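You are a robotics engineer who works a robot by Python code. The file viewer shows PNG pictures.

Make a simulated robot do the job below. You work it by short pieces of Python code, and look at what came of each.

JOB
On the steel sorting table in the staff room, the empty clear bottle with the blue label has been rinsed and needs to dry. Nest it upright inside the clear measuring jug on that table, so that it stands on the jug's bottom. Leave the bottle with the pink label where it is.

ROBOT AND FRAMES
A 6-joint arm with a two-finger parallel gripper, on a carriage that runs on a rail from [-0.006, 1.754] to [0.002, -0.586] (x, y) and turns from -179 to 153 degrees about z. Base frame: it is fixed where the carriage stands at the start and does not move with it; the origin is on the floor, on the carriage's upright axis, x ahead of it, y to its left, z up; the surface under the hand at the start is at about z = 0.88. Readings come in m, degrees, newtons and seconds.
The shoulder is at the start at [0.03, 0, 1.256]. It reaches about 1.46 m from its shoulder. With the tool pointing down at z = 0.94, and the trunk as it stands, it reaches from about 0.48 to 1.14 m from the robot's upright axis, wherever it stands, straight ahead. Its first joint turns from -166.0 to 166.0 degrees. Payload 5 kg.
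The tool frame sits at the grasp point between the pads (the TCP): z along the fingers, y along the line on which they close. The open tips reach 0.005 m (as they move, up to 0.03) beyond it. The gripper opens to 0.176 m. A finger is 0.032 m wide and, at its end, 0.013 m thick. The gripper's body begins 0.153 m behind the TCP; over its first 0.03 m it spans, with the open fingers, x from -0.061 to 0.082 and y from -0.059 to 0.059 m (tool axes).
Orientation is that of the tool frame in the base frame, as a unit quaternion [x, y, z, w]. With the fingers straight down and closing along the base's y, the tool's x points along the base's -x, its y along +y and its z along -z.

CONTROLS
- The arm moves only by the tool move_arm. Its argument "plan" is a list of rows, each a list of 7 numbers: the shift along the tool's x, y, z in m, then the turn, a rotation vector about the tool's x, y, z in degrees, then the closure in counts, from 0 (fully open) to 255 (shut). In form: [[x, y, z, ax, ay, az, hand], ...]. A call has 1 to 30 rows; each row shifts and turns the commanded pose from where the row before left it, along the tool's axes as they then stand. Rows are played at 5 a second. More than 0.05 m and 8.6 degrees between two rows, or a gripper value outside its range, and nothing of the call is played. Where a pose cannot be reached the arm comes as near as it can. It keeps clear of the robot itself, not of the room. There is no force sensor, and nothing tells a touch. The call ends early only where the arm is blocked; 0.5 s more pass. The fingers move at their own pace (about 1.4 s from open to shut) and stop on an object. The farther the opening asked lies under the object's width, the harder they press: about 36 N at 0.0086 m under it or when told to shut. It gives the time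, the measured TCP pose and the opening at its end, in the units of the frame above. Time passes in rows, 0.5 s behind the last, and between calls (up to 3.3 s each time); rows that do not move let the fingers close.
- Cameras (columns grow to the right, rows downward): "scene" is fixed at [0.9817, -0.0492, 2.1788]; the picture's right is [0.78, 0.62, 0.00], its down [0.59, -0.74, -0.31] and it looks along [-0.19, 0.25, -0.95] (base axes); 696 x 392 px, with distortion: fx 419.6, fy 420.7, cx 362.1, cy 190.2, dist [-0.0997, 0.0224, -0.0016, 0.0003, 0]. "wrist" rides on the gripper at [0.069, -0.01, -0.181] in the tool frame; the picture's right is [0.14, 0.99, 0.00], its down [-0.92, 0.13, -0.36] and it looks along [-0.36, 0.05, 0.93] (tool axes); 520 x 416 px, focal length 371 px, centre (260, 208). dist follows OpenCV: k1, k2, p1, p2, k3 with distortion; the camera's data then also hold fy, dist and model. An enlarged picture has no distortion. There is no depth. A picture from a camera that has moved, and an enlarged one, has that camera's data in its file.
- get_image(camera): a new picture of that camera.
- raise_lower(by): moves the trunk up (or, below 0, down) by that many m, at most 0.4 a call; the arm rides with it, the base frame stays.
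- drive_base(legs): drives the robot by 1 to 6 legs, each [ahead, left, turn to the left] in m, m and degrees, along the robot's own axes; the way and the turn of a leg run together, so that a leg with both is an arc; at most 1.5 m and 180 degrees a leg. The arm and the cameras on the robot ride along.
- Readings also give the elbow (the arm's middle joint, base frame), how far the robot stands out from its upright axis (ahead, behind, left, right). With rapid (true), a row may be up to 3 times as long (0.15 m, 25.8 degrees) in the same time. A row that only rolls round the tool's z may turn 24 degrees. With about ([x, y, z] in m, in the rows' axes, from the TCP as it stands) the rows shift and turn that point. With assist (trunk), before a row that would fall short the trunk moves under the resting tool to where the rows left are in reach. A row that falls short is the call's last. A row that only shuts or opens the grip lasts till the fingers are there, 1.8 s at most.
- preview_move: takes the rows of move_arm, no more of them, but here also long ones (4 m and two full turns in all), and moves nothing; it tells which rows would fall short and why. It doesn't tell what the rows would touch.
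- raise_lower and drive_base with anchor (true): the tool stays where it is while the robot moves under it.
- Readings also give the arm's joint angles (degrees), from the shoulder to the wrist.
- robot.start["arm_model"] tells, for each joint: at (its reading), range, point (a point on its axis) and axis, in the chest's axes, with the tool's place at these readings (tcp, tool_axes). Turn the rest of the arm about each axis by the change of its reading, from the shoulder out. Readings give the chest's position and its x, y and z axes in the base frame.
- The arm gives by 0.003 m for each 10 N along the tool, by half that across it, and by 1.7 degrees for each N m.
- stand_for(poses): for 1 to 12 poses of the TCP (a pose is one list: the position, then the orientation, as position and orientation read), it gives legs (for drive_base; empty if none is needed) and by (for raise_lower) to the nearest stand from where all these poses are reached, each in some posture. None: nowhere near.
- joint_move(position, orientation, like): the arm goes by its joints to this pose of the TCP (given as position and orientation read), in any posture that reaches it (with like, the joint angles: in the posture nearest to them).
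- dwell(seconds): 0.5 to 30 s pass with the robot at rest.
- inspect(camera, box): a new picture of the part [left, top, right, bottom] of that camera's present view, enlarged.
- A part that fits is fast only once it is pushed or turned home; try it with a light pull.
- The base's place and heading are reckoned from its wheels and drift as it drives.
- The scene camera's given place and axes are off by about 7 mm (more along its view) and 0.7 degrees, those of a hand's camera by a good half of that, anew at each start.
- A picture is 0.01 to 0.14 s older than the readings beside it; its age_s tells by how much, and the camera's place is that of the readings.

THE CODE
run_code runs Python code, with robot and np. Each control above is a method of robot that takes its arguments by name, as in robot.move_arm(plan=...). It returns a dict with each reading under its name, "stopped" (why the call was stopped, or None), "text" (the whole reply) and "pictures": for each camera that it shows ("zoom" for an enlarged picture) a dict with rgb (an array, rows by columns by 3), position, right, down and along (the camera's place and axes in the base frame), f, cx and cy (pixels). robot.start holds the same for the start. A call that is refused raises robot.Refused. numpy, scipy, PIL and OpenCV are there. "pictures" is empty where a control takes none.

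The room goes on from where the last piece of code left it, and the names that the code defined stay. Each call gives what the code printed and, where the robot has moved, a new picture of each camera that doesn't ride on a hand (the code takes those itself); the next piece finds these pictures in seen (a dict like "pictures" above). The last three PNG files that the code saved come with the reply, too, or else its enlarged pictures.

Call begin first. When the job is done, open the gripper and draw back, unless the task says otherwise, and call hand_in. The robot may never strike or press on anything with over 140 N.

Request:
begin()

```text
The code runs in /workdir/runs/start0.
time: 0.0
position: [0.6171, -0.2885, 1.3157]
orientation: [0.0, 1.0, 0.0, 0.0]
grip_width: 0.176
joint angles: [26.2, 17.1, 0.0, 105.4, 0.0, 57.5, -26.2]
elbow: [0.2393, -0.1014, 1.8629]
trunk travel left (down, up): [-0.223, 0.127]
robot x, y, heading: [0.001, 0.0012, -0.2]
stands out: [0.686, 0.247, 1.984, 0.816]
chest position: [0.0008, -0.0, 1.2559]
chest axes: [[1.0, 0.0, 0.0], [0.0, 1.0, 0.0], [0.0, 0.0, 1.0]]
at 0 s; pictures: scene
```

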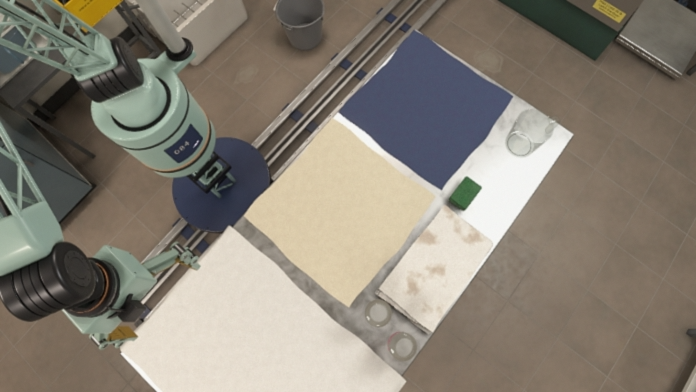

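```python
import numpy as np
from PIL import Image
print({k:v for k,v in robot.start.items() if k not in('pictures','text')})
print({k:v for k,v in robot.start['pictures']['scene'].items() if k!='rgb'})
def save(p,n): Image.fromarray(p['rgb']).save(n)
r=robot.inspect(camera='scene',box=[340,280,450,385]); save(r['pictures']['zoom'],'a.png');print(r['text'])
r=robot.inspect(camera='scene',box=[480,85,590,185]); save(r['pictures']['zoom'],'b.png')
r=robot.get_image(camera='wrist'); save(r['pictures']['wrist'],'c.png');print({k:v for k,v in r['pictures']['wrist'].items() if k!='rgb'})
```

```text
{'stopped': None, 'time': 0.0, 'position': [0.6171, -0.2885, 1.3157], 'orientation': [0.0, 1.0, 0.0, 0.0], 'grip_width': 0.176, 'joint angles': [26.2, 17.1, 0.0, 105.4, 0.0, 57.5, -26.2], 'elbow': [0.2393, -0.1014, 1.8629], 'trunk travel left (down, up)': [-0.223, 0.127], 'robot x, y, heading': [0.001, 0.0012, -0.2], 'stands out': [0.686, 0.247, 1.984, 0.816], 'chest position': [0.0008, -0.0, 1.2559], 'chest axes': [[1.0, 0.0, 0.0], [0.0, 1.0, 0.0], [0.0, 0.0, 1.0]], 'arm_model': {'at': [26.15, 17.07, 0.0, 105.44, -0.01, 57.49, -26.15], 'range': [[-164.0, 164.0], [-84.0, 118.0], [0.0, 0.0], [2.0, 147.0], [-164.0, 164.0], [-115.0, 115.0], [-172.0, 172.0]], 'point': [[0.03, 0.0, -0.178], [0.03, 0.0, 0.0], [0.0814, -0.0252, 0.1863], [0.2398, -0.103, 0.6078], [0.3754, -0.1696, 0.5648], [0.6176, -0.2885, 0.3929], [0.6176, -0.2885, 0.3229]], 'axis': [[0.0, 0.0, -1.0], [0.4408, 0.8976, 0.0], [0.0, 0.0, 0.0], [0.4408, 0.8976, 0.0], [0.757, -0.3717, -0.5374], [0.4407, 0.8977, -0.0001], [0.0, -0.0001, -1.0]], 'slides': [False, False, False, False, False, False, False], 'tcp': [0.6176, -0.2885, 0.0599], 'tool_axes': [[-1.0, -0.0001, 0.0], [-0.0001, 1.0, -0.0001], [0.0, -0.0001, -1.0]]}}
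{'position': array([ 0.9817, -0.0492,  2.1788]), 'right': array([0.7845, 0.6201, 0.    ]), 'down': array([ 0.5887, -0.7448, -0.3142]), 'along': array([-0.1949,  0.2465, -0.9493]), 'f': 419.6, 'cx': 362.1, 'cy': 190.2, 'fy': 420.7, 'dist': array([-0.0997,  0.0224, -0.0016,  0.0003,  0.    ]), 'model': 'radial', 'age_s': 0.113}
3.55 times; it has an f, cx and cy of its own
{'position': array([ 0.5488, -0.2975,  1.4968]), 'right': array([-1.396e-01,  9.902e-01,  6.000e-04]), 'down': array([0.923 , 0.1299, 0.3624]), 'along': array([ 0.3588,  0.0512, -0.932 ]), 'f': 370.8, 'cx': 260.0, 'cy': 208.0, 'age_s': 0.108}
at 0 s; pictures: a.png, b.png, c.png
```

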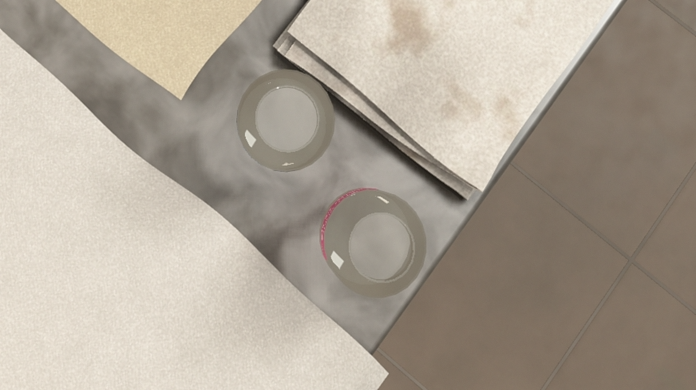

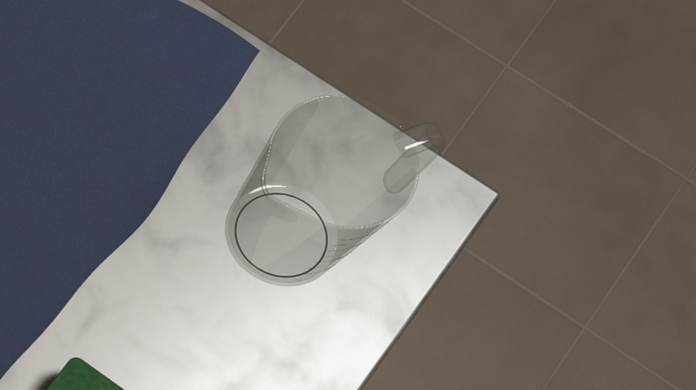

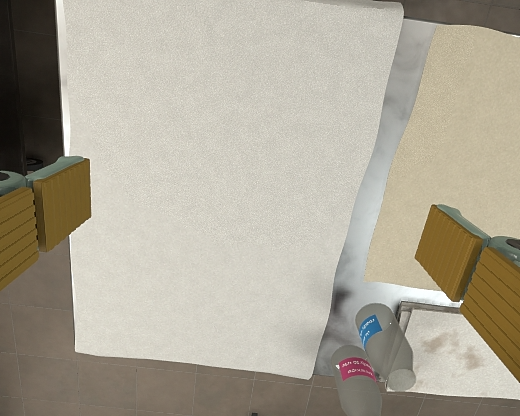

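```python
import cv2
from scipy.spatial.transform import Rotation as Rot
def ray(p,u,v):
    if 'dist' in p and p.get('dist') is not None:
        K=np.array([[p['f'],0,p['cx']],[0,p.get('fy',p['f']),p['cy']],[0,0,1]])
        x,y=cv2.undistortPoints(np.array([[[u,v]]],float),K,np.array(p['dist'],float))[0,0]
    else:
        x,y=(u-p['cx'])/p['f'],(v-p['cy'])/p.get('fy',p['f'])
    d=np.array(p['along'])+x*np.array(p['right'])+y*np.array(p['down'])
    return np.array(p['position']),d/np.linalg.norm(d)
def atz(p,u,v,z):
    o,d=ray(p,u,v); return o+d*(z-o[2])/d[2]
def proj(p,P):
    P=np.atleast_2d(np.array(P,float))-np.array(p['position'])
    c=np.stack([P@p['right'],P@p['down'],P@p['along']],1)
    K=np.array([[p['f'],0,p['cx']],[0,p.get('fy',p['f']),p['cy']],[0,0,1]])
    dist=np.array(p['dist'],float) if p.get('dist') is not None else np.zeros(5)
    return cv2.projectPoints(c,np.zeros(3),np.zeros(3),K,dist)[0][:,0]
def tri(*rays):
    A=np.zeros((3,3));b=np.zeros(3)
    for o,d in rays:
        M=np.eye(3)-np.outer(d,d);A+=M;b+=M@o
    X=np.linalg.solve(A,b)
    return X,[float(np.linalg.norm(np.cross(X-o,d))) for o,d in rays]
np.set_printoptions(precision=4,suppress=True)
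S0=robot.start['pictures']['scene']; W0=r['pictures']['wrist']
for n,(u,v) in dict(blue=(378,314),pink=(402,346),jug=(519,144),corner=(573,134),c2=(412,28),sponge=(465,193)).items():
    print(n,atz(S0,u,v,0.88),atz(S0,u,v,1.05))
print(atz(W0,372,320,0.88), tri(ray(S0,379,313),ray(W0,401,379)))
r=robot.inspect(camera='wrist',box=[310,286,440,416]); save(r['pictures']['zoom'],'a.png');WZ0=r['pictures']['zoom']
```

```text
blue [0.9943 0.0116 0.88  ] [0.9927 0.0036 1.05  ]
pink [ 1.1064 -0.0176  0.88  ] [ 1.0901 -0.0217  1.05  ]
jug [1.0346 0.7527 0.88  ] [1.0277 0.6477 1.05  ]
corner [1.167  0.9083 0.88  ] [1.1428 0.783  1.05  ]
c2 [0.4624 0.9135 0.88  ] [0.5303 0.7875 1.05  ]
sponge [0.9853 0.4892 0.88  ] [0.9848 0.4187 1.05  ]
[ 0.9954 -0.0053  0.88  ] (array([0.9954, 0.005 , 1.0278]), [0.003922634807782543, 0.003922634807782711])
at 0 s; pictures: a.png
```

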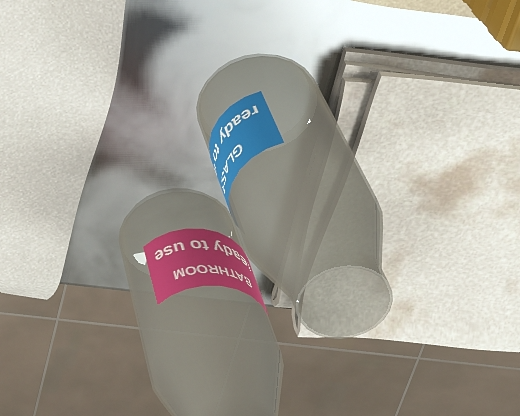

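```python
st=dict(robot.start); GR=0
def upd(r):
    global st
    st=r; return r
def pose(): return np.array(st['position']),Rot.from_quat(st['orientation'])
def rows_to(p,R,grip=None,step=0.04,astep=7.0,frm=None,minrows=1):
    p0,R0=frm if frm else pose()
    g=GR if grip is None else grip
    p=np.array(p,float)
    rv=(R0.inv()*R).as_rotvec()
    n=int(max(minrows,np.ceil(np.linalg.norm(p-p0)/step),np.ceil(np.degrees(np.linalg.norm(rv))/astep)))
    rows=[];Rc=R0
    for i in range(n):
        d=Rc.inv().apply((p-p0)/n)
        rows.append([*map(float,d),*map(float,np.degrees(rv/n)),int(g)])
        Rc=Rc*Rot.from_rotvec(rv/n)
    return rows
def brief(r): print('t',r['time'],'pos',r['position'],'q',r['orientation'],'grip',r['grip_width'],'joints',r['joint angles'],'base',r['robot x, y, heading'],'stopped',r['stopped'])
def go(p,R=None,**k):
    if R is None: R=pose()[1]
    rows=rows_to(p,R,**k)
    for i in range(0,len(rows),30):
        r=upd(robot.move_arm(plan=rows[i:i+30]))
        if r['stopped']: print(r['text']);break
    brief(r); return r
DOWN=Rot.from_quat([0,1,0,0])
def ori(yaw=0,pitch=0): # yaw about base z; pitch>0 tips the fingers toward the yawed +x
    return Rot.from_euler('z',yaw,degrees=True)*Rot.from_euler('y',-pitch,degrees=True)*DOWN
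def wrist(n=None):
    p=robot.get_image(camera='wrist')['pictures']['wrist']
    if n: save(p,n)
    return p
def zoom(cam,box,n=None):
    p=robot.inspect(camera=cam,box=[int(b) for b in box])['pictures']['zoom']
    if n: save(p,n)
    return p
def zoomat(cam,pic,P,h,n=None):
    u,v=proj(pic,P)[0]; H,W=pic['rgb'].shape[:2]
    w=h*W/H
    l=min(max(u-w,0),W-2*w);t=min(max(v-h,0),H-2*h)
    return zoom(cam,[l,t,l+2*w,t+2*h],n)
print(robot.preview_move(plan=rows_to([0.78,0.0,1.2],ori(0,15)))['text'])
go([0.78,0.0,1.2],ori(0,15))
W1=wrist('a.png'); Z1=zoomat('wrist',W1,[1.02,0,0.96],80,'b.png')
```

```text
every row is in reach
t 2.3 pos [0.7787, 0.0019, 1.199] q [0.002, 0.992, -0.006, 0.126] grip 0.176 joints [-0.5, 24.2, 0.0, 112.0, -1.8, 29.3, 2.3] base [0.001, 0.0012, -0.2] stopped None
at 2 s; pictures: scene, a.png, b.png
```

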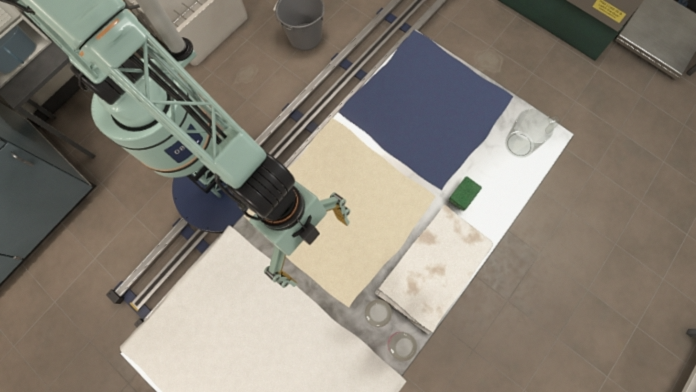

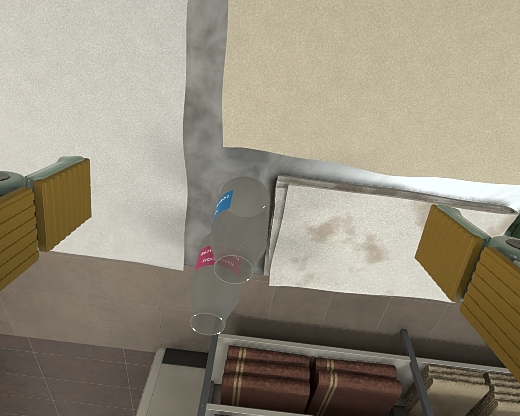

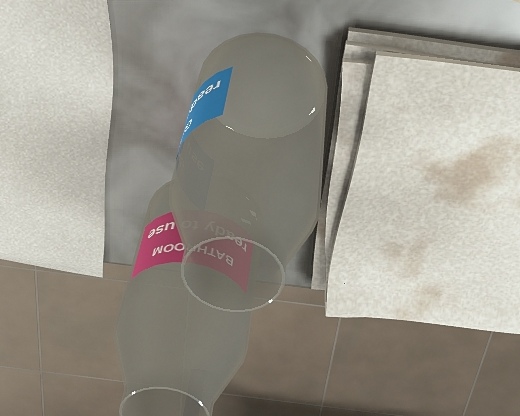

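```python
T=([0.84,0.17,1.10],ori(-45,42))
print(robot.preview_move(plan=rows_to(*T))['text'])
go(*T)
W2=wrist('a.png'); Z2=zoomat('wrist',W2,[0.995,0.005,0.96],95,'b.png')
```

```text
every row is in reach
t 4.8 pos [0.8424, 0.1706, 1.1036] q [0.358, 0.863, -0.129, 0.332] grip 0.176 joints [-26.4, 39.2, 0.0, 109.5, -72.8, 40.9, 133.2] base [0.001, 0.0011, -0.2] stopped None
at 5 s; pictures: scene, a.png, b.png
```

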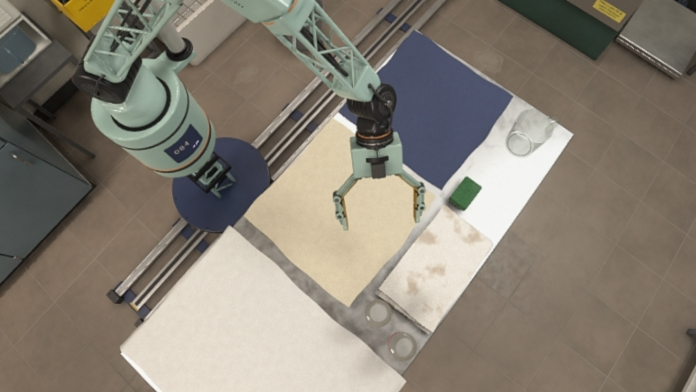

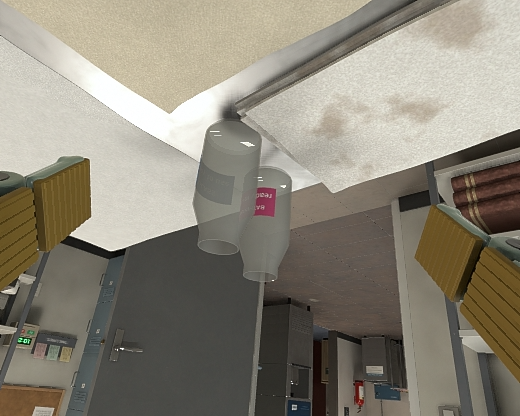

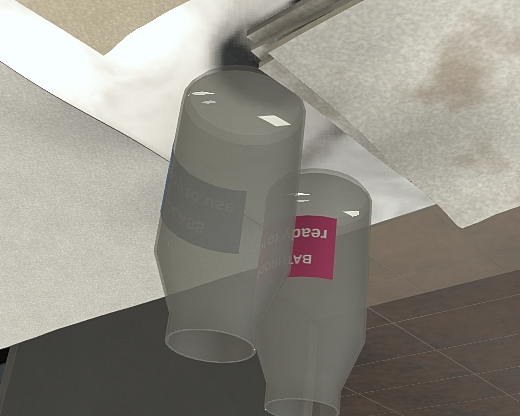

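```python
top,e=tri(ray(WZ0,345,301),ray(Z1,233.5,274),ray(Z2,210,345));print(top,e)
bot,e=tri(ray(WZ0,257,100),ray(Z1,270,85),ray(Z2,243,105));print(bot,e)
for Z,w in((WZ0,93),(Z1,104),(Z2,91)):
    print('mouth dia',w/Z['f']*np.dot(top-Z['position'],Z['along']))
for Z,w in((WZ0,118),(Z1,117),(Z2,124)):
    print('base dia',w/Z['f']*np.dot(bot-Z['position'],Z['along']))
def circ(c,r,z,n=60):
    a=np.linspace(0,2*np.pi,n); return np.stack([c[0]+r*np.cos(a),c[1]+r*np.sin(a),np.full(n,z)],1)
def overlay(p,curves,n=None,s=2,col=(255,0,0)):
    im=cv2.resize(p['rgb'],None,fx=s,fy=s,interpolation=cv2.INTER_CUBIC)
    for c in curves:
        q=(proj(p,c)+0.5)*s-0.5
        for x,y in q:
            if abs(x)<1e4 and abs(y)<1e4: cv2.circle(im,(int(round(x)),int(round(y))),1,col,-1)
    if n: Image.fromarray(im).save(n)
    return im
cs=[circ(top,0.0215,top[2]),circ(top,0.0215,top[2]-0.015),circ(top,0.033,top[2]-0.045),circ(top,0.033,bot[2])]
overlay(Z2,cs,'a.png');overlay(Z1,cs,'b.png');
```

```text
[ 0.9834 -0.0089  1.0455] [0.0011464271035475221, 0.0018834861250876997, 0.0010590360681524639]
[ 0.9825 -0.0064  0.8905] [0.0017330466162700934, 0.002768591516575522, 0.0011663389296103987]
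mouth dia 0.04635269856861743
mouth dia 0.047294317428701146
mouth dia 0.04725191525490366
base dia 0.073157714206472
base dia 0.06841709140296647
base dia 0.0748494193307546
at 5 s; pictures: a.png, b.png
```

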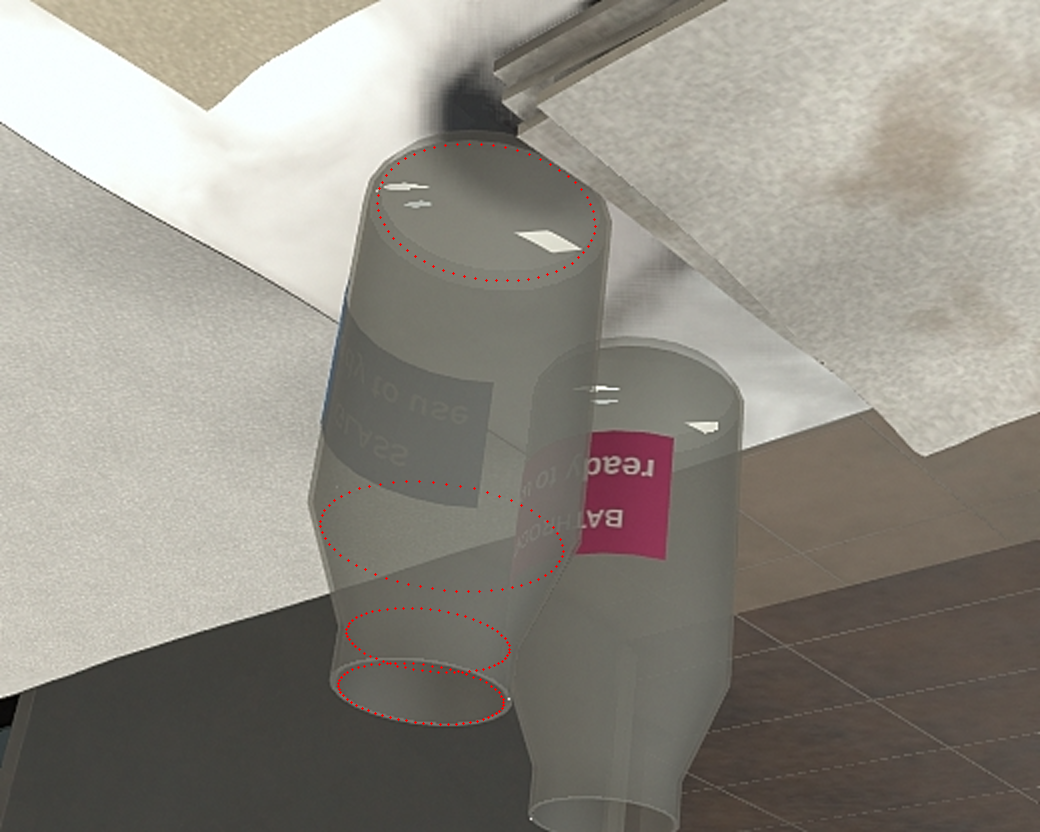

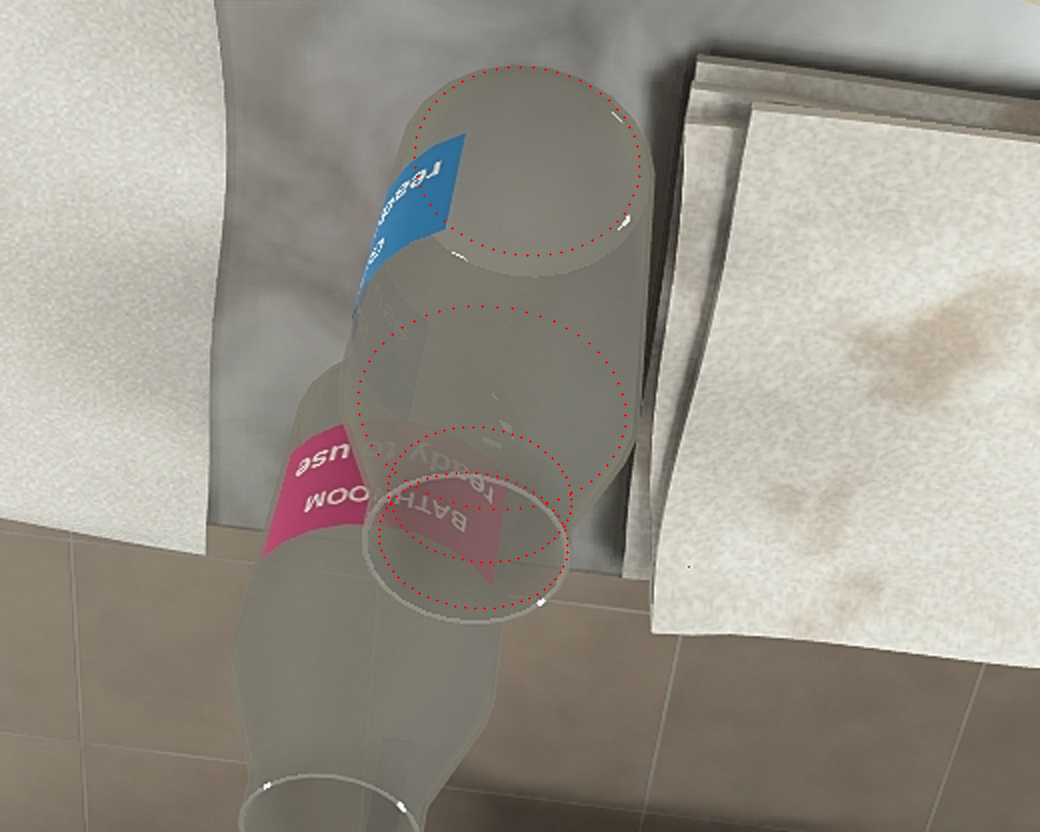

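```python
print('bucket',atz(S0,302,35,0.0),atz(S0,300,8,0.28))
go([0.82,0.0,1.22],ori(0,15))
W3=wrist(); Z3=zoomat('wrist',W3,[0.985,-0.008,0.97],80,'c.png')
r=upd(robot.drive_base(legs=[[0,0.70,0]]));print(r['text'])
W4=wrist('a.png'); Z4=zoomat('wrist',W4,[1.035,0.75,0.96],95,'b.png')
```

```text
bucket [-0.4043  1.0901  0.    ] [-0.3607  1.0787  0.28  ]
t 7.1 pos [0.8188, 0.0005, 1.2223] q [-0.003, 0.992, 0.001, 0.13] grip 0.176 joints [0.0, 25.5, 0.0, 106.1, 0.2, 33.4, -0.5] base [0.001, 0.0013, -0.2] stopped None
time: 11.1
position: [0.818, 0.6893, 1.2218]
orientation: [-0.004, 0.991, -0.001, 0.131]
grip_width: 0.176
joint angles: [0.0, 25.5, 0.0, 106.1, -0.2, 33.3, -0.1]
elbow: [0.3461, 0.6865, 1.8206]
trunk travel left (down, up): [-0.223, 0.127]
robot x, y, heading: [-0.0006, 0.6899, -0.1]
stands out: [0.836, 0.247, 1.296, 1.504]
chest position: [-0.0026, 0.6877, 1.2566]
chest axes: [[1.0, 0.0014, 0.0], [-0.0014, 1.0, 0.0], [0.0, 0.0, 1.0]]
at 11 s; pictures: scene, c.png, a.png, b.png
```

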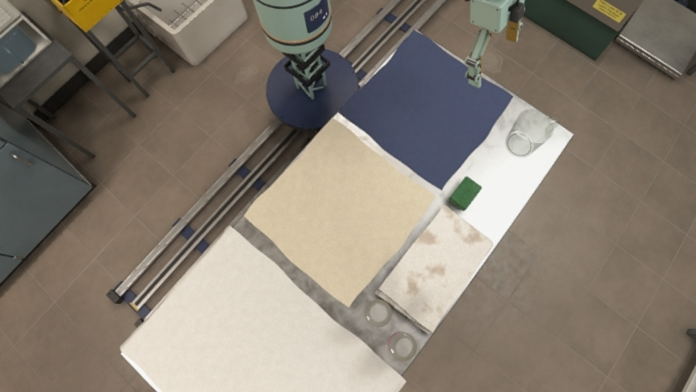

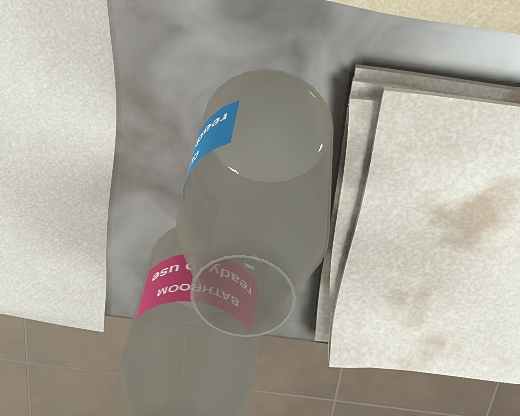

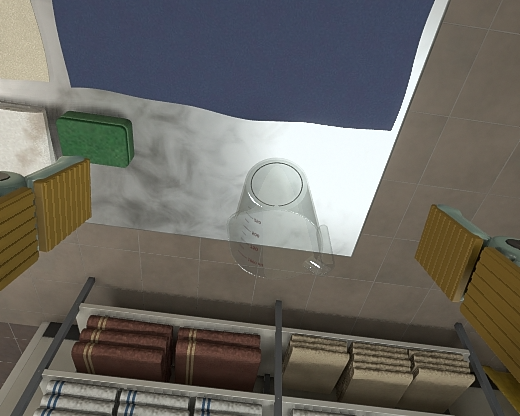

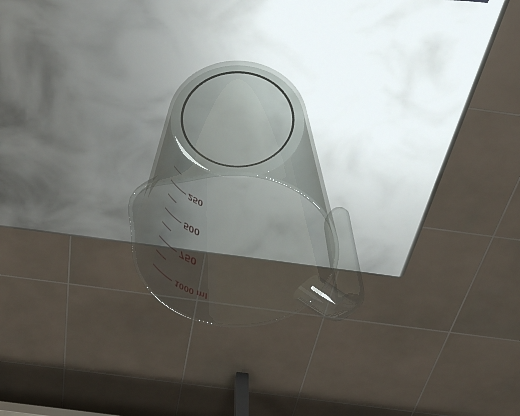

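```python
T=([0.85,0.62,1.12],ori(30,42))
print(robot.preview_move(plan=rows_to(*T))['text'])
go(*T)
W5=wrist(); Z5=zoomat('wrist',W5,[1.03,0.74,0.96],105,'a.png')
go([0.90,0.70,1.22],ori(0,10))
T=([1.03,0.74,1.20],ori(0,0))
print(robot.preview_move(plan=rows_to(*T))['text'])
go(*T)
W6=wrist('c.png'); Z6=zoomat('wrist',W6,[1.03,0.74,0.98],105,'b.png')
```

```text
every row is in reach
t 13.5 pos [0.8485, 0.6182, 1.1206] q [-0.241, 0.902, 0.095, 0.345] grip 0.176 joints [16.2, 34.2, 0.0, 119.1, 99.1, 29.3, -137.9] base [-0.0006, 0.6903, -0.1] stopped None
t 15.8 pos [0.8989, 0.7002, 1.2195] q [0.001, 0.996, -0.004, 0.089] grip 0.176 joints [-1.0, 33.5, 0.0, 90.3, -0.9, 46.0, 1.7] base [-0.0006, 0.6902, -0.1] stopped None
every row is in reach
t 17.7 pos [1.0319, 0.7405, 1.2019] q [0.001, 1.0, 0.002, -0.001] grip 0.176 joints [-2.8, 52.1, 0.0, 53.6, 0.3, 74.4, 3.0] base [-0.0006, 0.6903, -0.1] stopped None
at 18 s; pictures: scene, a.png, c.png, b.png
```

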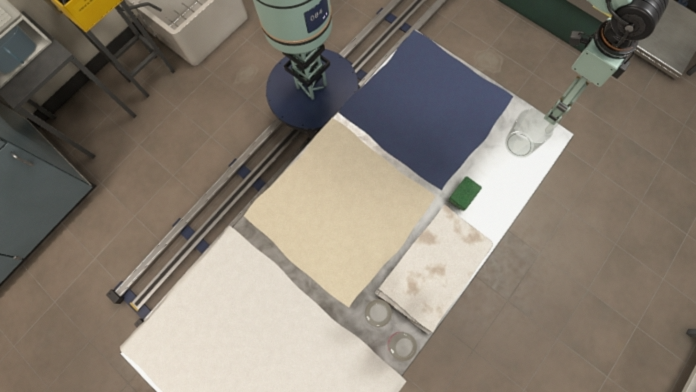

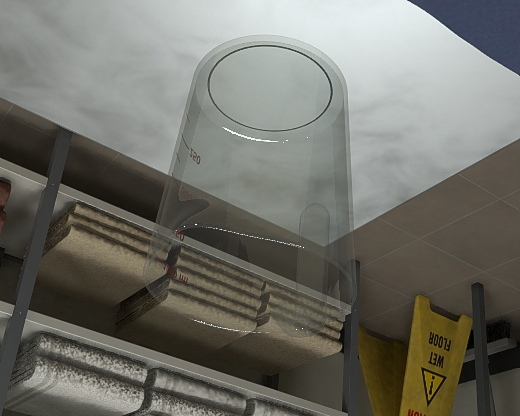

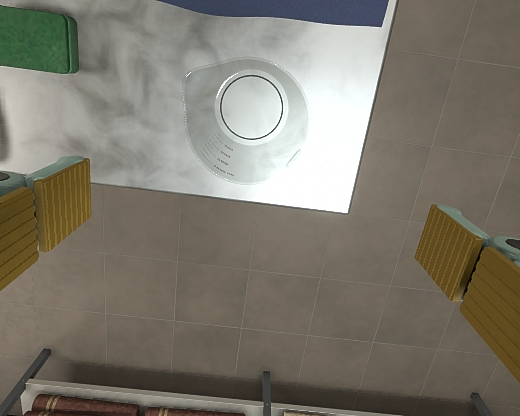

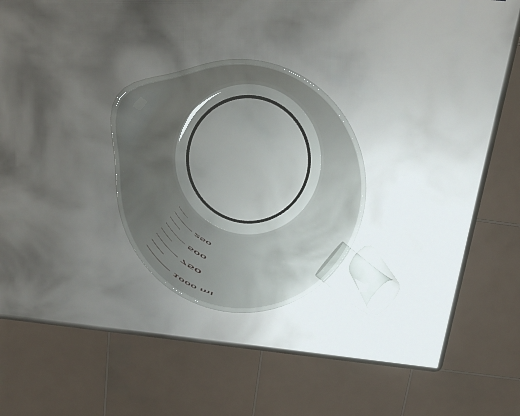

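```python
jb,e=tri(ray(Z4,237.5,119),ray(Z5,270.5,88),ray(Z6,248.5,159));print(jb,e)
for Z,w in((Z4,113),(Z5,124),(Z6,123)):
    print('ring dia',w/Z['f']*np.dot(jb-Z['position'],Z['along']))
print('inner',146/Z6['f']*np.dot(jb-Z6['position'],Z6['along']))
cn,e=tri(ray(Z4,402,276),ray(Z5,326,247),ray(Z6,441,369));print('corner',cn,e)
for h in (0.14,0.15,0.16,0.17):
    z=jb[2]+h
    pts=np.array([atz(Z6,u,v,z) for u,v in[(245,59),(300,76),(345,118),(366,180),(350,250),(300,300),(245,313),(180,294),(135,250),(118,200)]])
    A=np.c_[2*pts[:,:2],np.ones(len(pts))];s=np.linalg.lstsq(A,(pts[:,:2]**2).sum(1),rcond=None)[0]
    print(h,s[:2],np.sqrt(s[2]+s[0]**2+s[1]**2))
cs=[circ(jb,0.04,jb[2]),circ(jb,0.05,jb[2]),circ(jb,0.058,jb[2]+0.15)]
overlay(Z4,cs,'a.png');overlay(Z5,cs,'b.png');overlay(Z6,cs,'c.png');
```

```text
[1.0165 0.7299 0.8781] [0.0024686719674795795, 0.0015823149403434203, 0.001266967526564376]
ring dia 0.08246914021994622
ring dia 0.0816689501794909
ring dia 0.08206764882907021
inner 0.09741363194344921
corner [1.1464 0.8908 0.8792] [0.002011787610735643, 0.0011361727893666696, 0.0009732207388556714]
0.14 [1.0174 0.7288] 0.060817064692648894
0.15 [1.0159 0.7289] 0.059145107712157974
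0.16 [1.0144 0.7289] 0.057473150731647306
0.17 [1.0128 0.729 ] 0.055801193751149926
at 18 s; pictures: a.png, b.png, c.png
```

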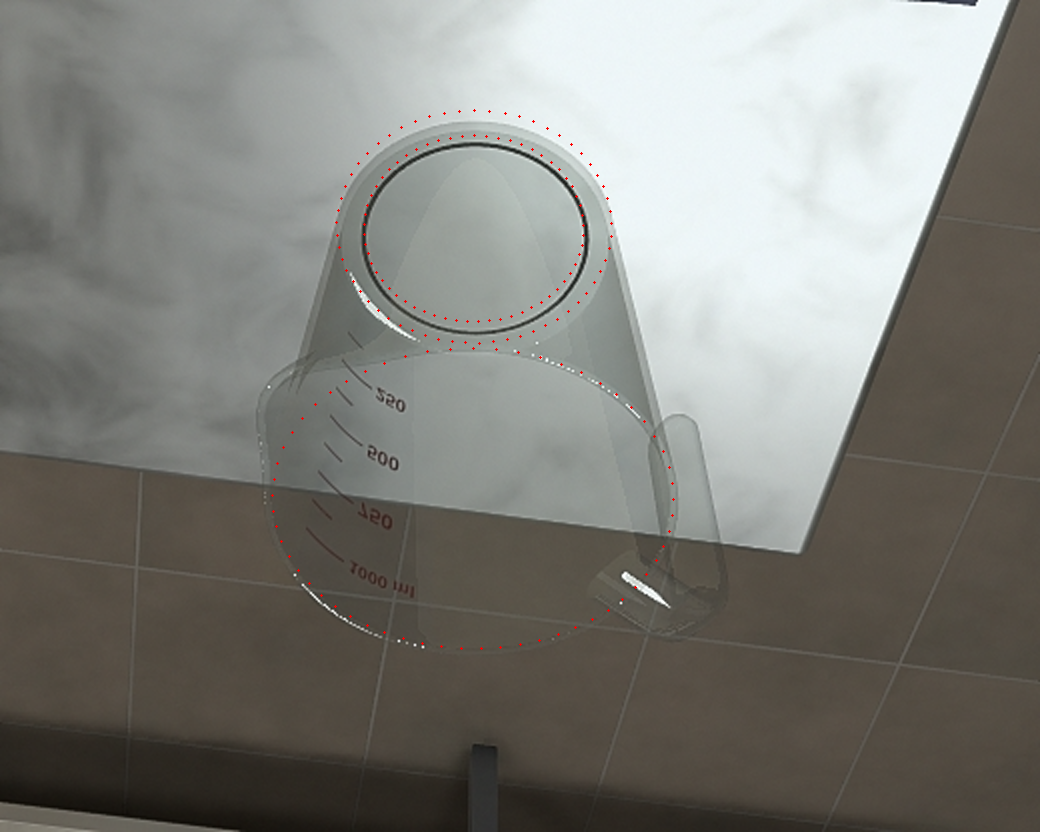

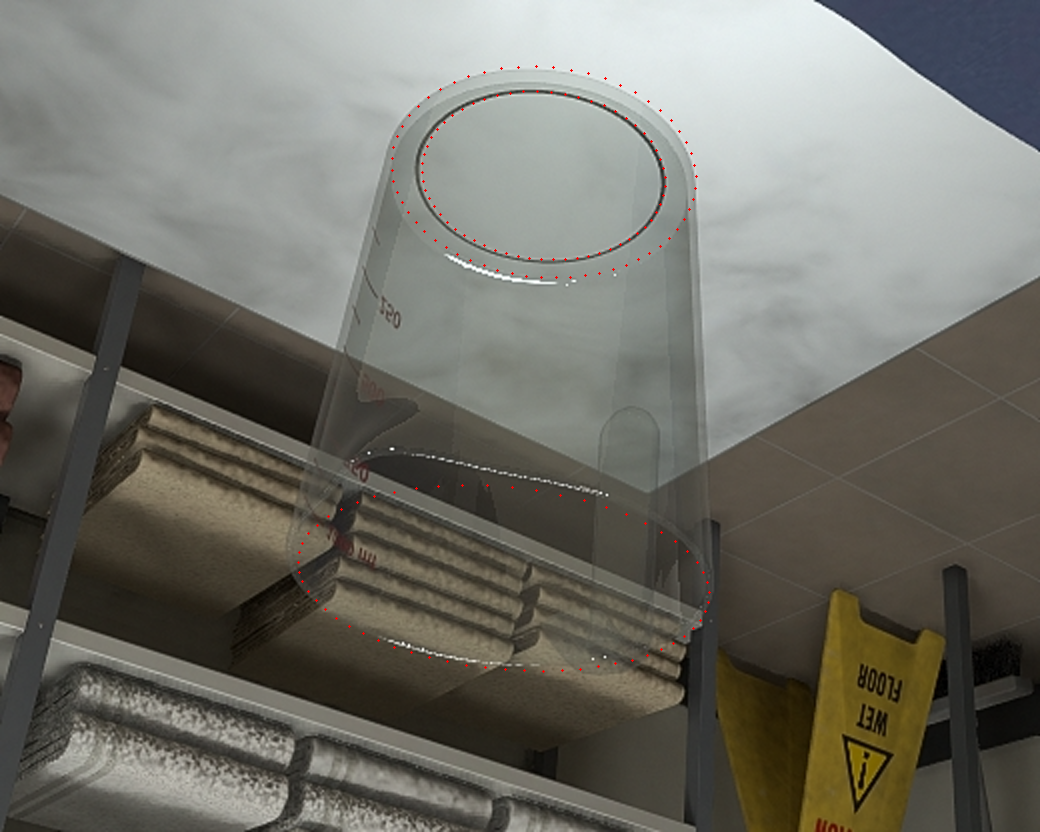

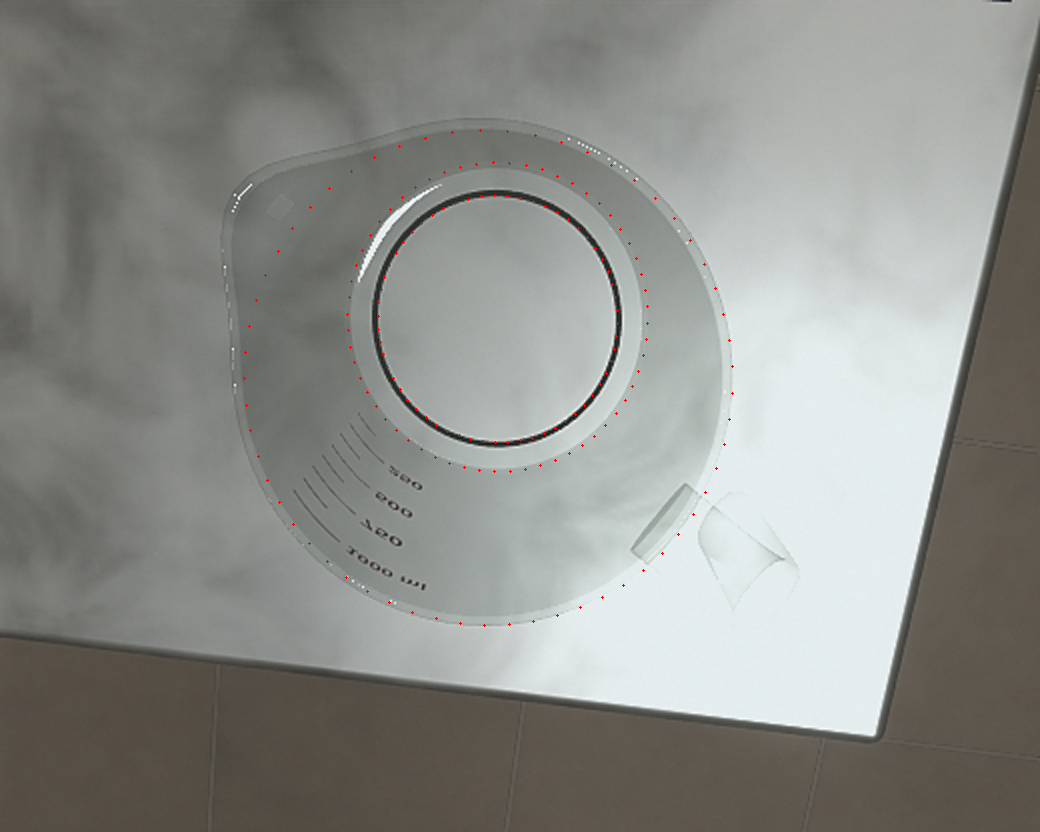

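```python
views=[Z4,Z5,Z6]
for yaw,p in((70,[1.0,0.70,1.17]),(-70,[1.0,0.76,1.17])):
    go(p,ori(yaw,0))
    W=wrist(); views.append(zoomat('wrist',W,jb,70))
save(views[-1],'a.png')
go([1.0,0.73,1.17],ori(0,0))
W=wrist(); views.append(zoomat('wrist',W,jb,70)); Wopen=W
GR=185
r=upd(robot.move_arm(plan=[[0,0,0,0,0,0,GR]]));brief(r)
Wc=wrist('b.png'); Zc=zoom('wrist',[140,130,380,322],'c.png')
```

```text
t 21.1 pos [0.9992, 0.7018, 1.1698] q [-0.573, 0.819, 0.002, 0.003] grip 0.176 joints [-0.6, 49.1, 0.0, 64.3, 0.4, 66.5, -69.4] base [-0.0006, 0.6903, -0.1] stopped None
t 25.6 pos [0.9995, 0.7602, 1.1681] q [0.574, 0.819, -0.004, 0.0] grip 0.176 joints [-4.2, 49.8, 0.0, 63.0, -0.3, 67.5, 74.5] base [-0.0006, 0.6903, -0.1] stopped None
t 28.3 pos [0.9992, 0.7281, 1.1712] q [-0.002, 1.0, 0.001, 0.0] grip 0.176 joints [-2.3, 49.4, 0.0, 63.5, 0.1, 67.1, 2.0] base [-0.0006, 0.6903, -0.1] stopped None
t 29.7 pos [0.9994, 0.7279, 1.171] q [-0.002, 1.0, 0.001, 0.0] grip 0.0481 joints [-2.3, 49.4, 0.0, 63.4, 0.1, 67.2, 2.0] base [-0.0006, 0.6903, -0.1] stopped None
at 30 s; pictures: scene, a.png, b.png, c.png
```

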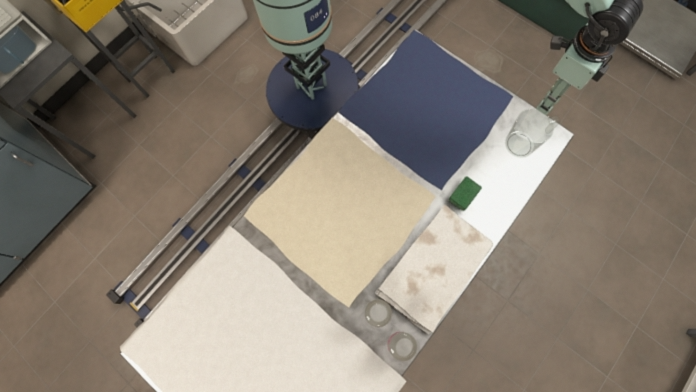

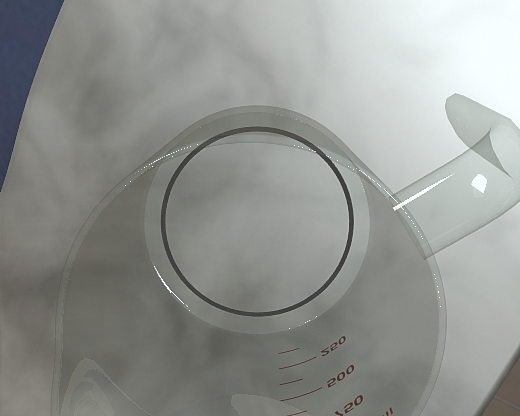

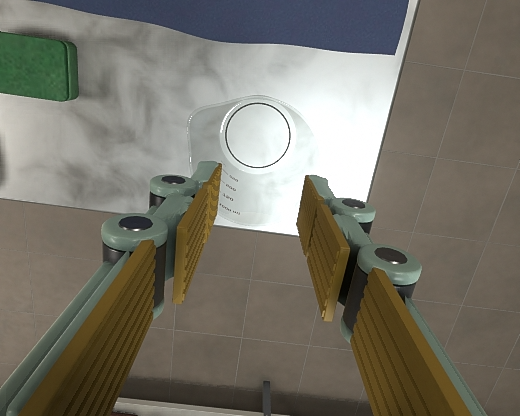

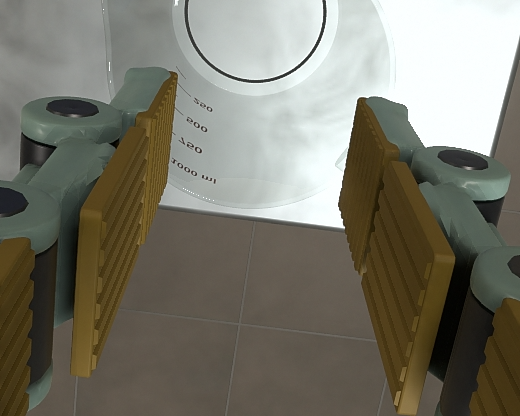

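```python
from scipy.optimize import least_squares
from scipy.ndimage import map_coordinates, gaussian_filter
def ringpts(p,c,r):
    g=gaussian_filter(p['rgb'].astype(float).mean(2),0.8); out=[]
    for a in np.linspace(0,2*np.pi,48,endpoint=False):
        rr=np.linspace(r-0.008,r+0.008,81)
        q=proj(p,np.stack([c[0]+rr*np.cos(a),c[1]+rr*np.sin(a),np.full(81,c[2])],1))
        v=map_coordinates(g,[q[:,1],q[:,0]],order=1); i=np.argmin(v)
        if np.median(v)-v[i]>25: out.append(q[i])
    return np.array(out)
RP=[ringpts(v,jb,0.041) for v in views];print([len(x) for x in RP])
def corr(p,x=None):
    x=CAL if x is None else x
    Rc=np.stack([p['right'],p['down'],p['along']],1)
    R2=Rc@Rot.from_rotvec(np.radians(x[:3])).as_matrix()
    q=dict(p); q['right'],q['down'],q['along']=R2.T; q['position']=np.array(p['position'])+Rc@(np.array(x[3:6])*1e-3); return q
def res(x):
    o=[]
    for v,P in zip(views,RP):
        q=corr(v,x[:6]); X=np.array([atz(q,u,w,x[8]) for u,w in P])
        o+=list((np.linalg.norm(X[:,:2]-x[6:8],axis=1)-x[9])/0.003)
    return np.r_[o,x[:3]/0.4,x[3:6]/4]
s=least_squares(res,np.r_[np.zeros(6),jb,0.041],loss='soft_l1',x_scale=[1]*6+[1e-3]*4);print(s.x,np.std(res(s.x)[:-6])*3)
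CAL=s.x[:6];JB=s.x[6:9]
for v,P in zip(views,RP):
    pts=np.array([atz(corr(v),u,w,JB[2]) for u,w in P])
    A=np.c_[2*pts[:,:2],np.ones(len(pts))];k=np.linalg.lstsq(A,(pts[:,:2]**2).sum(1),rcond=None)[0]
    print(k[:2],np.sqrt(k[2]+k[0]**2+k[1]**2))
p0,R0=pose()
def tool_at_y(p,u,v,y):
    o,d=ray(p,u,v);o=R0.inv().apply(o-p0);d=R0.inv().apply(d);return o+d*(y-o[1])/d[1]
for c in (Zc,corr(Zc)):
    print(tool_at_y(c,177,73,-0.024),tool_at_y(c,167,180,-0.024),tool_at_y(c,359,98,0.024),tool_at_y(c,339,205,0.024))
print(tri(ray(corr(WZ0),345,301),ray(corr(Z1),233.5,274),ray(corr(Z2),210,345),ray(corr(Z3),242.5,296)))
print(tri(ray(corr(WZ0),257,100),ray(corr(Z1),270,85),ray(corr(Z2),243,105)))
```

```text
[48, 48, 48, 48, 48, 48]
[ 0.2968 -0.3513  0.1259  0.7144 -2.5551  9.5441  1.0147  0.7265  0.8788
  0.0398] 0.6785336822373252
[1.015  0.7268] 0.03987367468868236
[1.0154 0.7249] 0.039444730544833655
[1.014  0.7275] 0.03974748279481957
[1.0145 0.7268] 0.03985507164943284
[1.0145 0.7261] 0.0398842139271179
[1.015  0.7267] 0.03981725154029637
[ 0.008  -0.024   0.0395] [-0.0273 -0.024   0.046 ] [0.0144 0.024  0.016 ] [-0.015   0.024   0.0148]
[ 0.0103 -0.024   0.0412] [-0.0227 -0.024   0.0451] [0.0134 0.024  0.0291] [-0.0168  0.024   0.0288]
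(array([ 0.983 , -0.0128,  1.0363]), [0.0031222492392018845, 0.0022745796977205785, 0.0015215874338458566, 0.001081203911298576])
(array([ 0.9824, -0.0107,  0.8813]), [0.004703289270223494, 0.003935233265518496, 0.0020853674694424618])
at 30 s; pictures: none, as the robot has not moved
```

```python
Zc2=zoom('wrist',[190,145,330,257],'a.png')
GR=0
r=upd(robot.move_arm(plan=[[0,0,0,0,0,0,GR]]));brief(r)
p1,R1=pose()
ZL=zoom('wrist',[10,145,150,257],'b.png');ZR=zoom('wrist',[380,195,520,307],'c.png')
```

```text
t 31.0 pos [0.9994, 0.7279, 1.1711] q [-0.002, 1.0, 0.001, 0.0] grip 0.1757 joints [-2.3, 49.4, 0.0, 63.4, 0.1, 67.2, 2.0] base [-0.0006, 0.6903, -0.1] stopped None
at 31 s; pictures: scene, a.png, b.png, c.png
```

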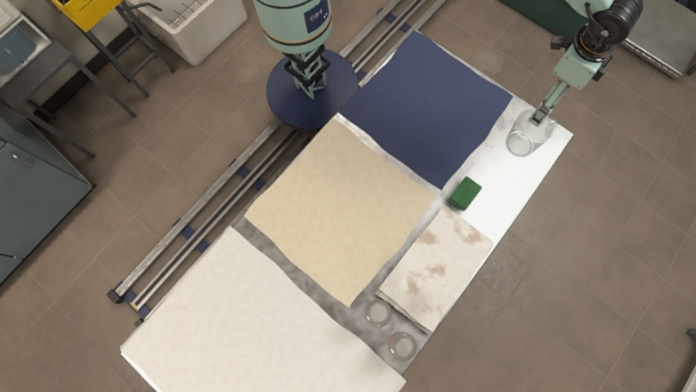

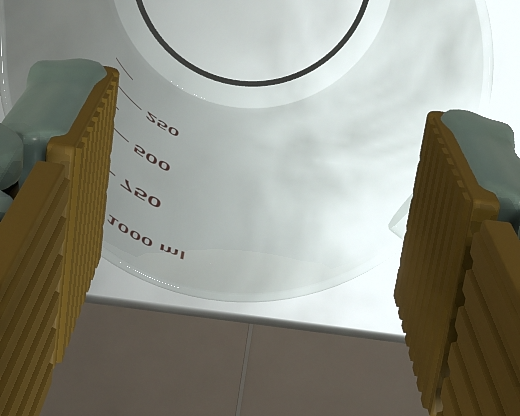

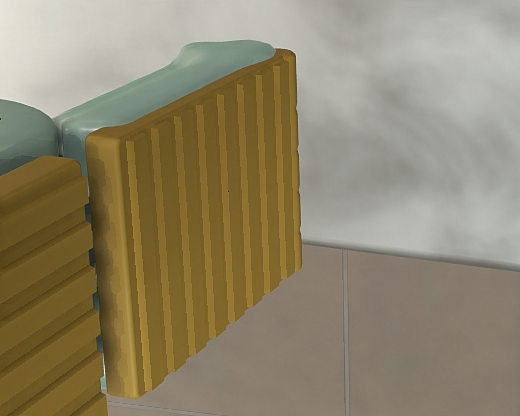

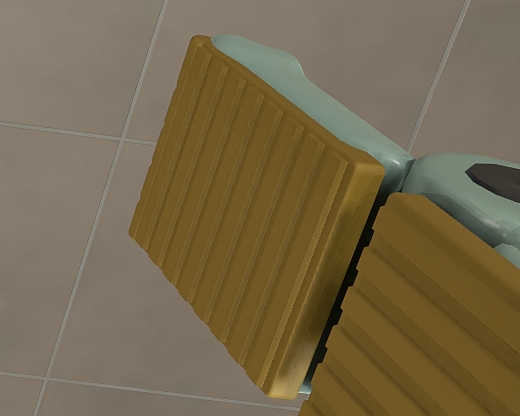

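```python
def res2(x):
    o=list(res(x[:10])); zt,hw,zo=x[10:13]
    for pic,(pp,RR),items in ((Zc2,(p0,R0),[((119,68),(hw,-0.024,zt)),((102,255),(-hw,-0.024,zt)),((428,112),(hw,0.024,zt)),((394,299),(-hw,0.024,zt))]),
        (ZL,(p1,R1),[((296,51),(hw,-0.0879,zo)),((302,268),(-hw,-0.0879,zo))]),(ZR,(p1,R1),[((193,36),(hw,0.0879,zo)),((128,234),(-hw,0.0879,zo))])):
        q=corr(pic,x[:6])
        for uv,P in items: o+=list((proj(q,pp+RR.apply(P))[0]-uv)/3.0)
    o.append((zo-0.005)/0.001)
    return np.array(o)
s2=least_squares(res2,np.r_[s.x,0.028,0.016,0.005],loss='soft_l1',x_scale=[1]*6+[1e-3]*7);print(s2.x,res2(s2.x)[-17:]*3,np.std(res(s2.x[:10])[:-6])*3)
CAL=s2.x[:6];JB=s2.x[6:9]
print(tri(ray(corr(WZ0),345,301),ray(corr(Z1),233.5,274),ray(corr(Z2),210,345),ray(corr(Z3),242.5,296)))
print(tri(ray(corr(WZ0),257,100),ray(corr(Z1),270,85),ray(corr(Z2),243,105)))
print(tri(ray(corr(Z4),402,276),ray(corr(Z5),326,247),ray(corr(Z6),441,369)))
```

```text
[-0.1851 -0.3073  0.06    0.3061 -6.138   3.8774  1.0147  0.7263  0.8784
  0.0403  0.0302  0.0158  0.0054] [ 0.7518  0.5306 -2.0446  3.0857  1.3285 -1.376  -0.1251 -2.8618 -1.1708
 -0.248  -0.6664 -1.4482  0.737   0.0714  0.3269 -0.3711  1.2564] 0.9346540954970197
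(array([ 0.9822, -0.0124,  1.0392]), [0.0014621744213782913, 0.0018955642974206256, 0.0010391293211761726, 0.002211892797876804])
(array([ 0.9822, -0.0097,  0.8841]), [0.00197019215414837, 0.0028850986399016607, 0.0011112347957612327])
(array([1.1434, 0.8855, 0.8779]), [0.0014731492332334482, 0.0017277398261130055, 0.0015496106223013384])
at 31 s; pictures: none, as the robot has not moved
```

```python
go([0.93,0.70,1.22],ori(0,0))
r=upd(robot.drive_base(legs=[[0,-0.70,0]]));brief(r)
GR=120
go([0.93,-0.012,1.15],ori(0,0))
W7=wrist(); Z7=zoomat('wrist',corr(W7),[0.982,-0.012,1.0],75,'a.png')
go([0.982,-0.012,1.12],ori(0,0))
W8=wrist('c.png'); Z8=zoomat('wrist',corr(W8),[0.982,-0.012,1.0],75,'b.png')
B=np.array([0.9822,-0.012,1.039])
def bcurves(B): return [circ(B,0.023,B[2]),circ(B,0.037,B[2]-0.047),circ(B,0.037,B[2]-0.157)]
overlay(corr(Z7),bcurves(B),'a.png');overlay(corr(Z8),bcurves(B),'b.png');
```

```text
t 32.1 pos [0.931, 0.7025, 1.2213] q [0.002, 1.0, 0.001, 0.006] grip 0.1757 joints [-0.8, 40.6, 0.0, 75.5, 0.1, 63.3, 1.0] base [-0.0006, 0.6903, -0.1] stopped None
t 36.2 pos [0.9327, 0.0076, 1.221] q [0.003, 1.0, -0.001, 0.001] grip 0.1757 joints [-0.8, 40.9, 0.0, 74.9, -0.1, 64.0, 1.2] base [-0.0004, -0.0024, -0.1] stopped None
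t 38.1 pos [0.9309, -0.0116, 1.148] q [-0.002, 1.0, 0.0, 0.0] grip 0.0933 joints [0.4, 43.5, 0.0, 79.1, 0.0, 57.3, -0.5] base [-0.0004, -0.0028, -0.1] stopped None
t 39.0 pos [0.981, -0.0123, 1.1207] q [-0.001, 1.0, 0.0, -0.004] grip 0.0933 joints [0.5, 49.4, 0.0, 70.0, 0.0, 61.1, -0.6] base [-0.0005, -0.0028, -0.1] stopped None
at 39 s; pictures: scene, c.png, a.png, b.png
```

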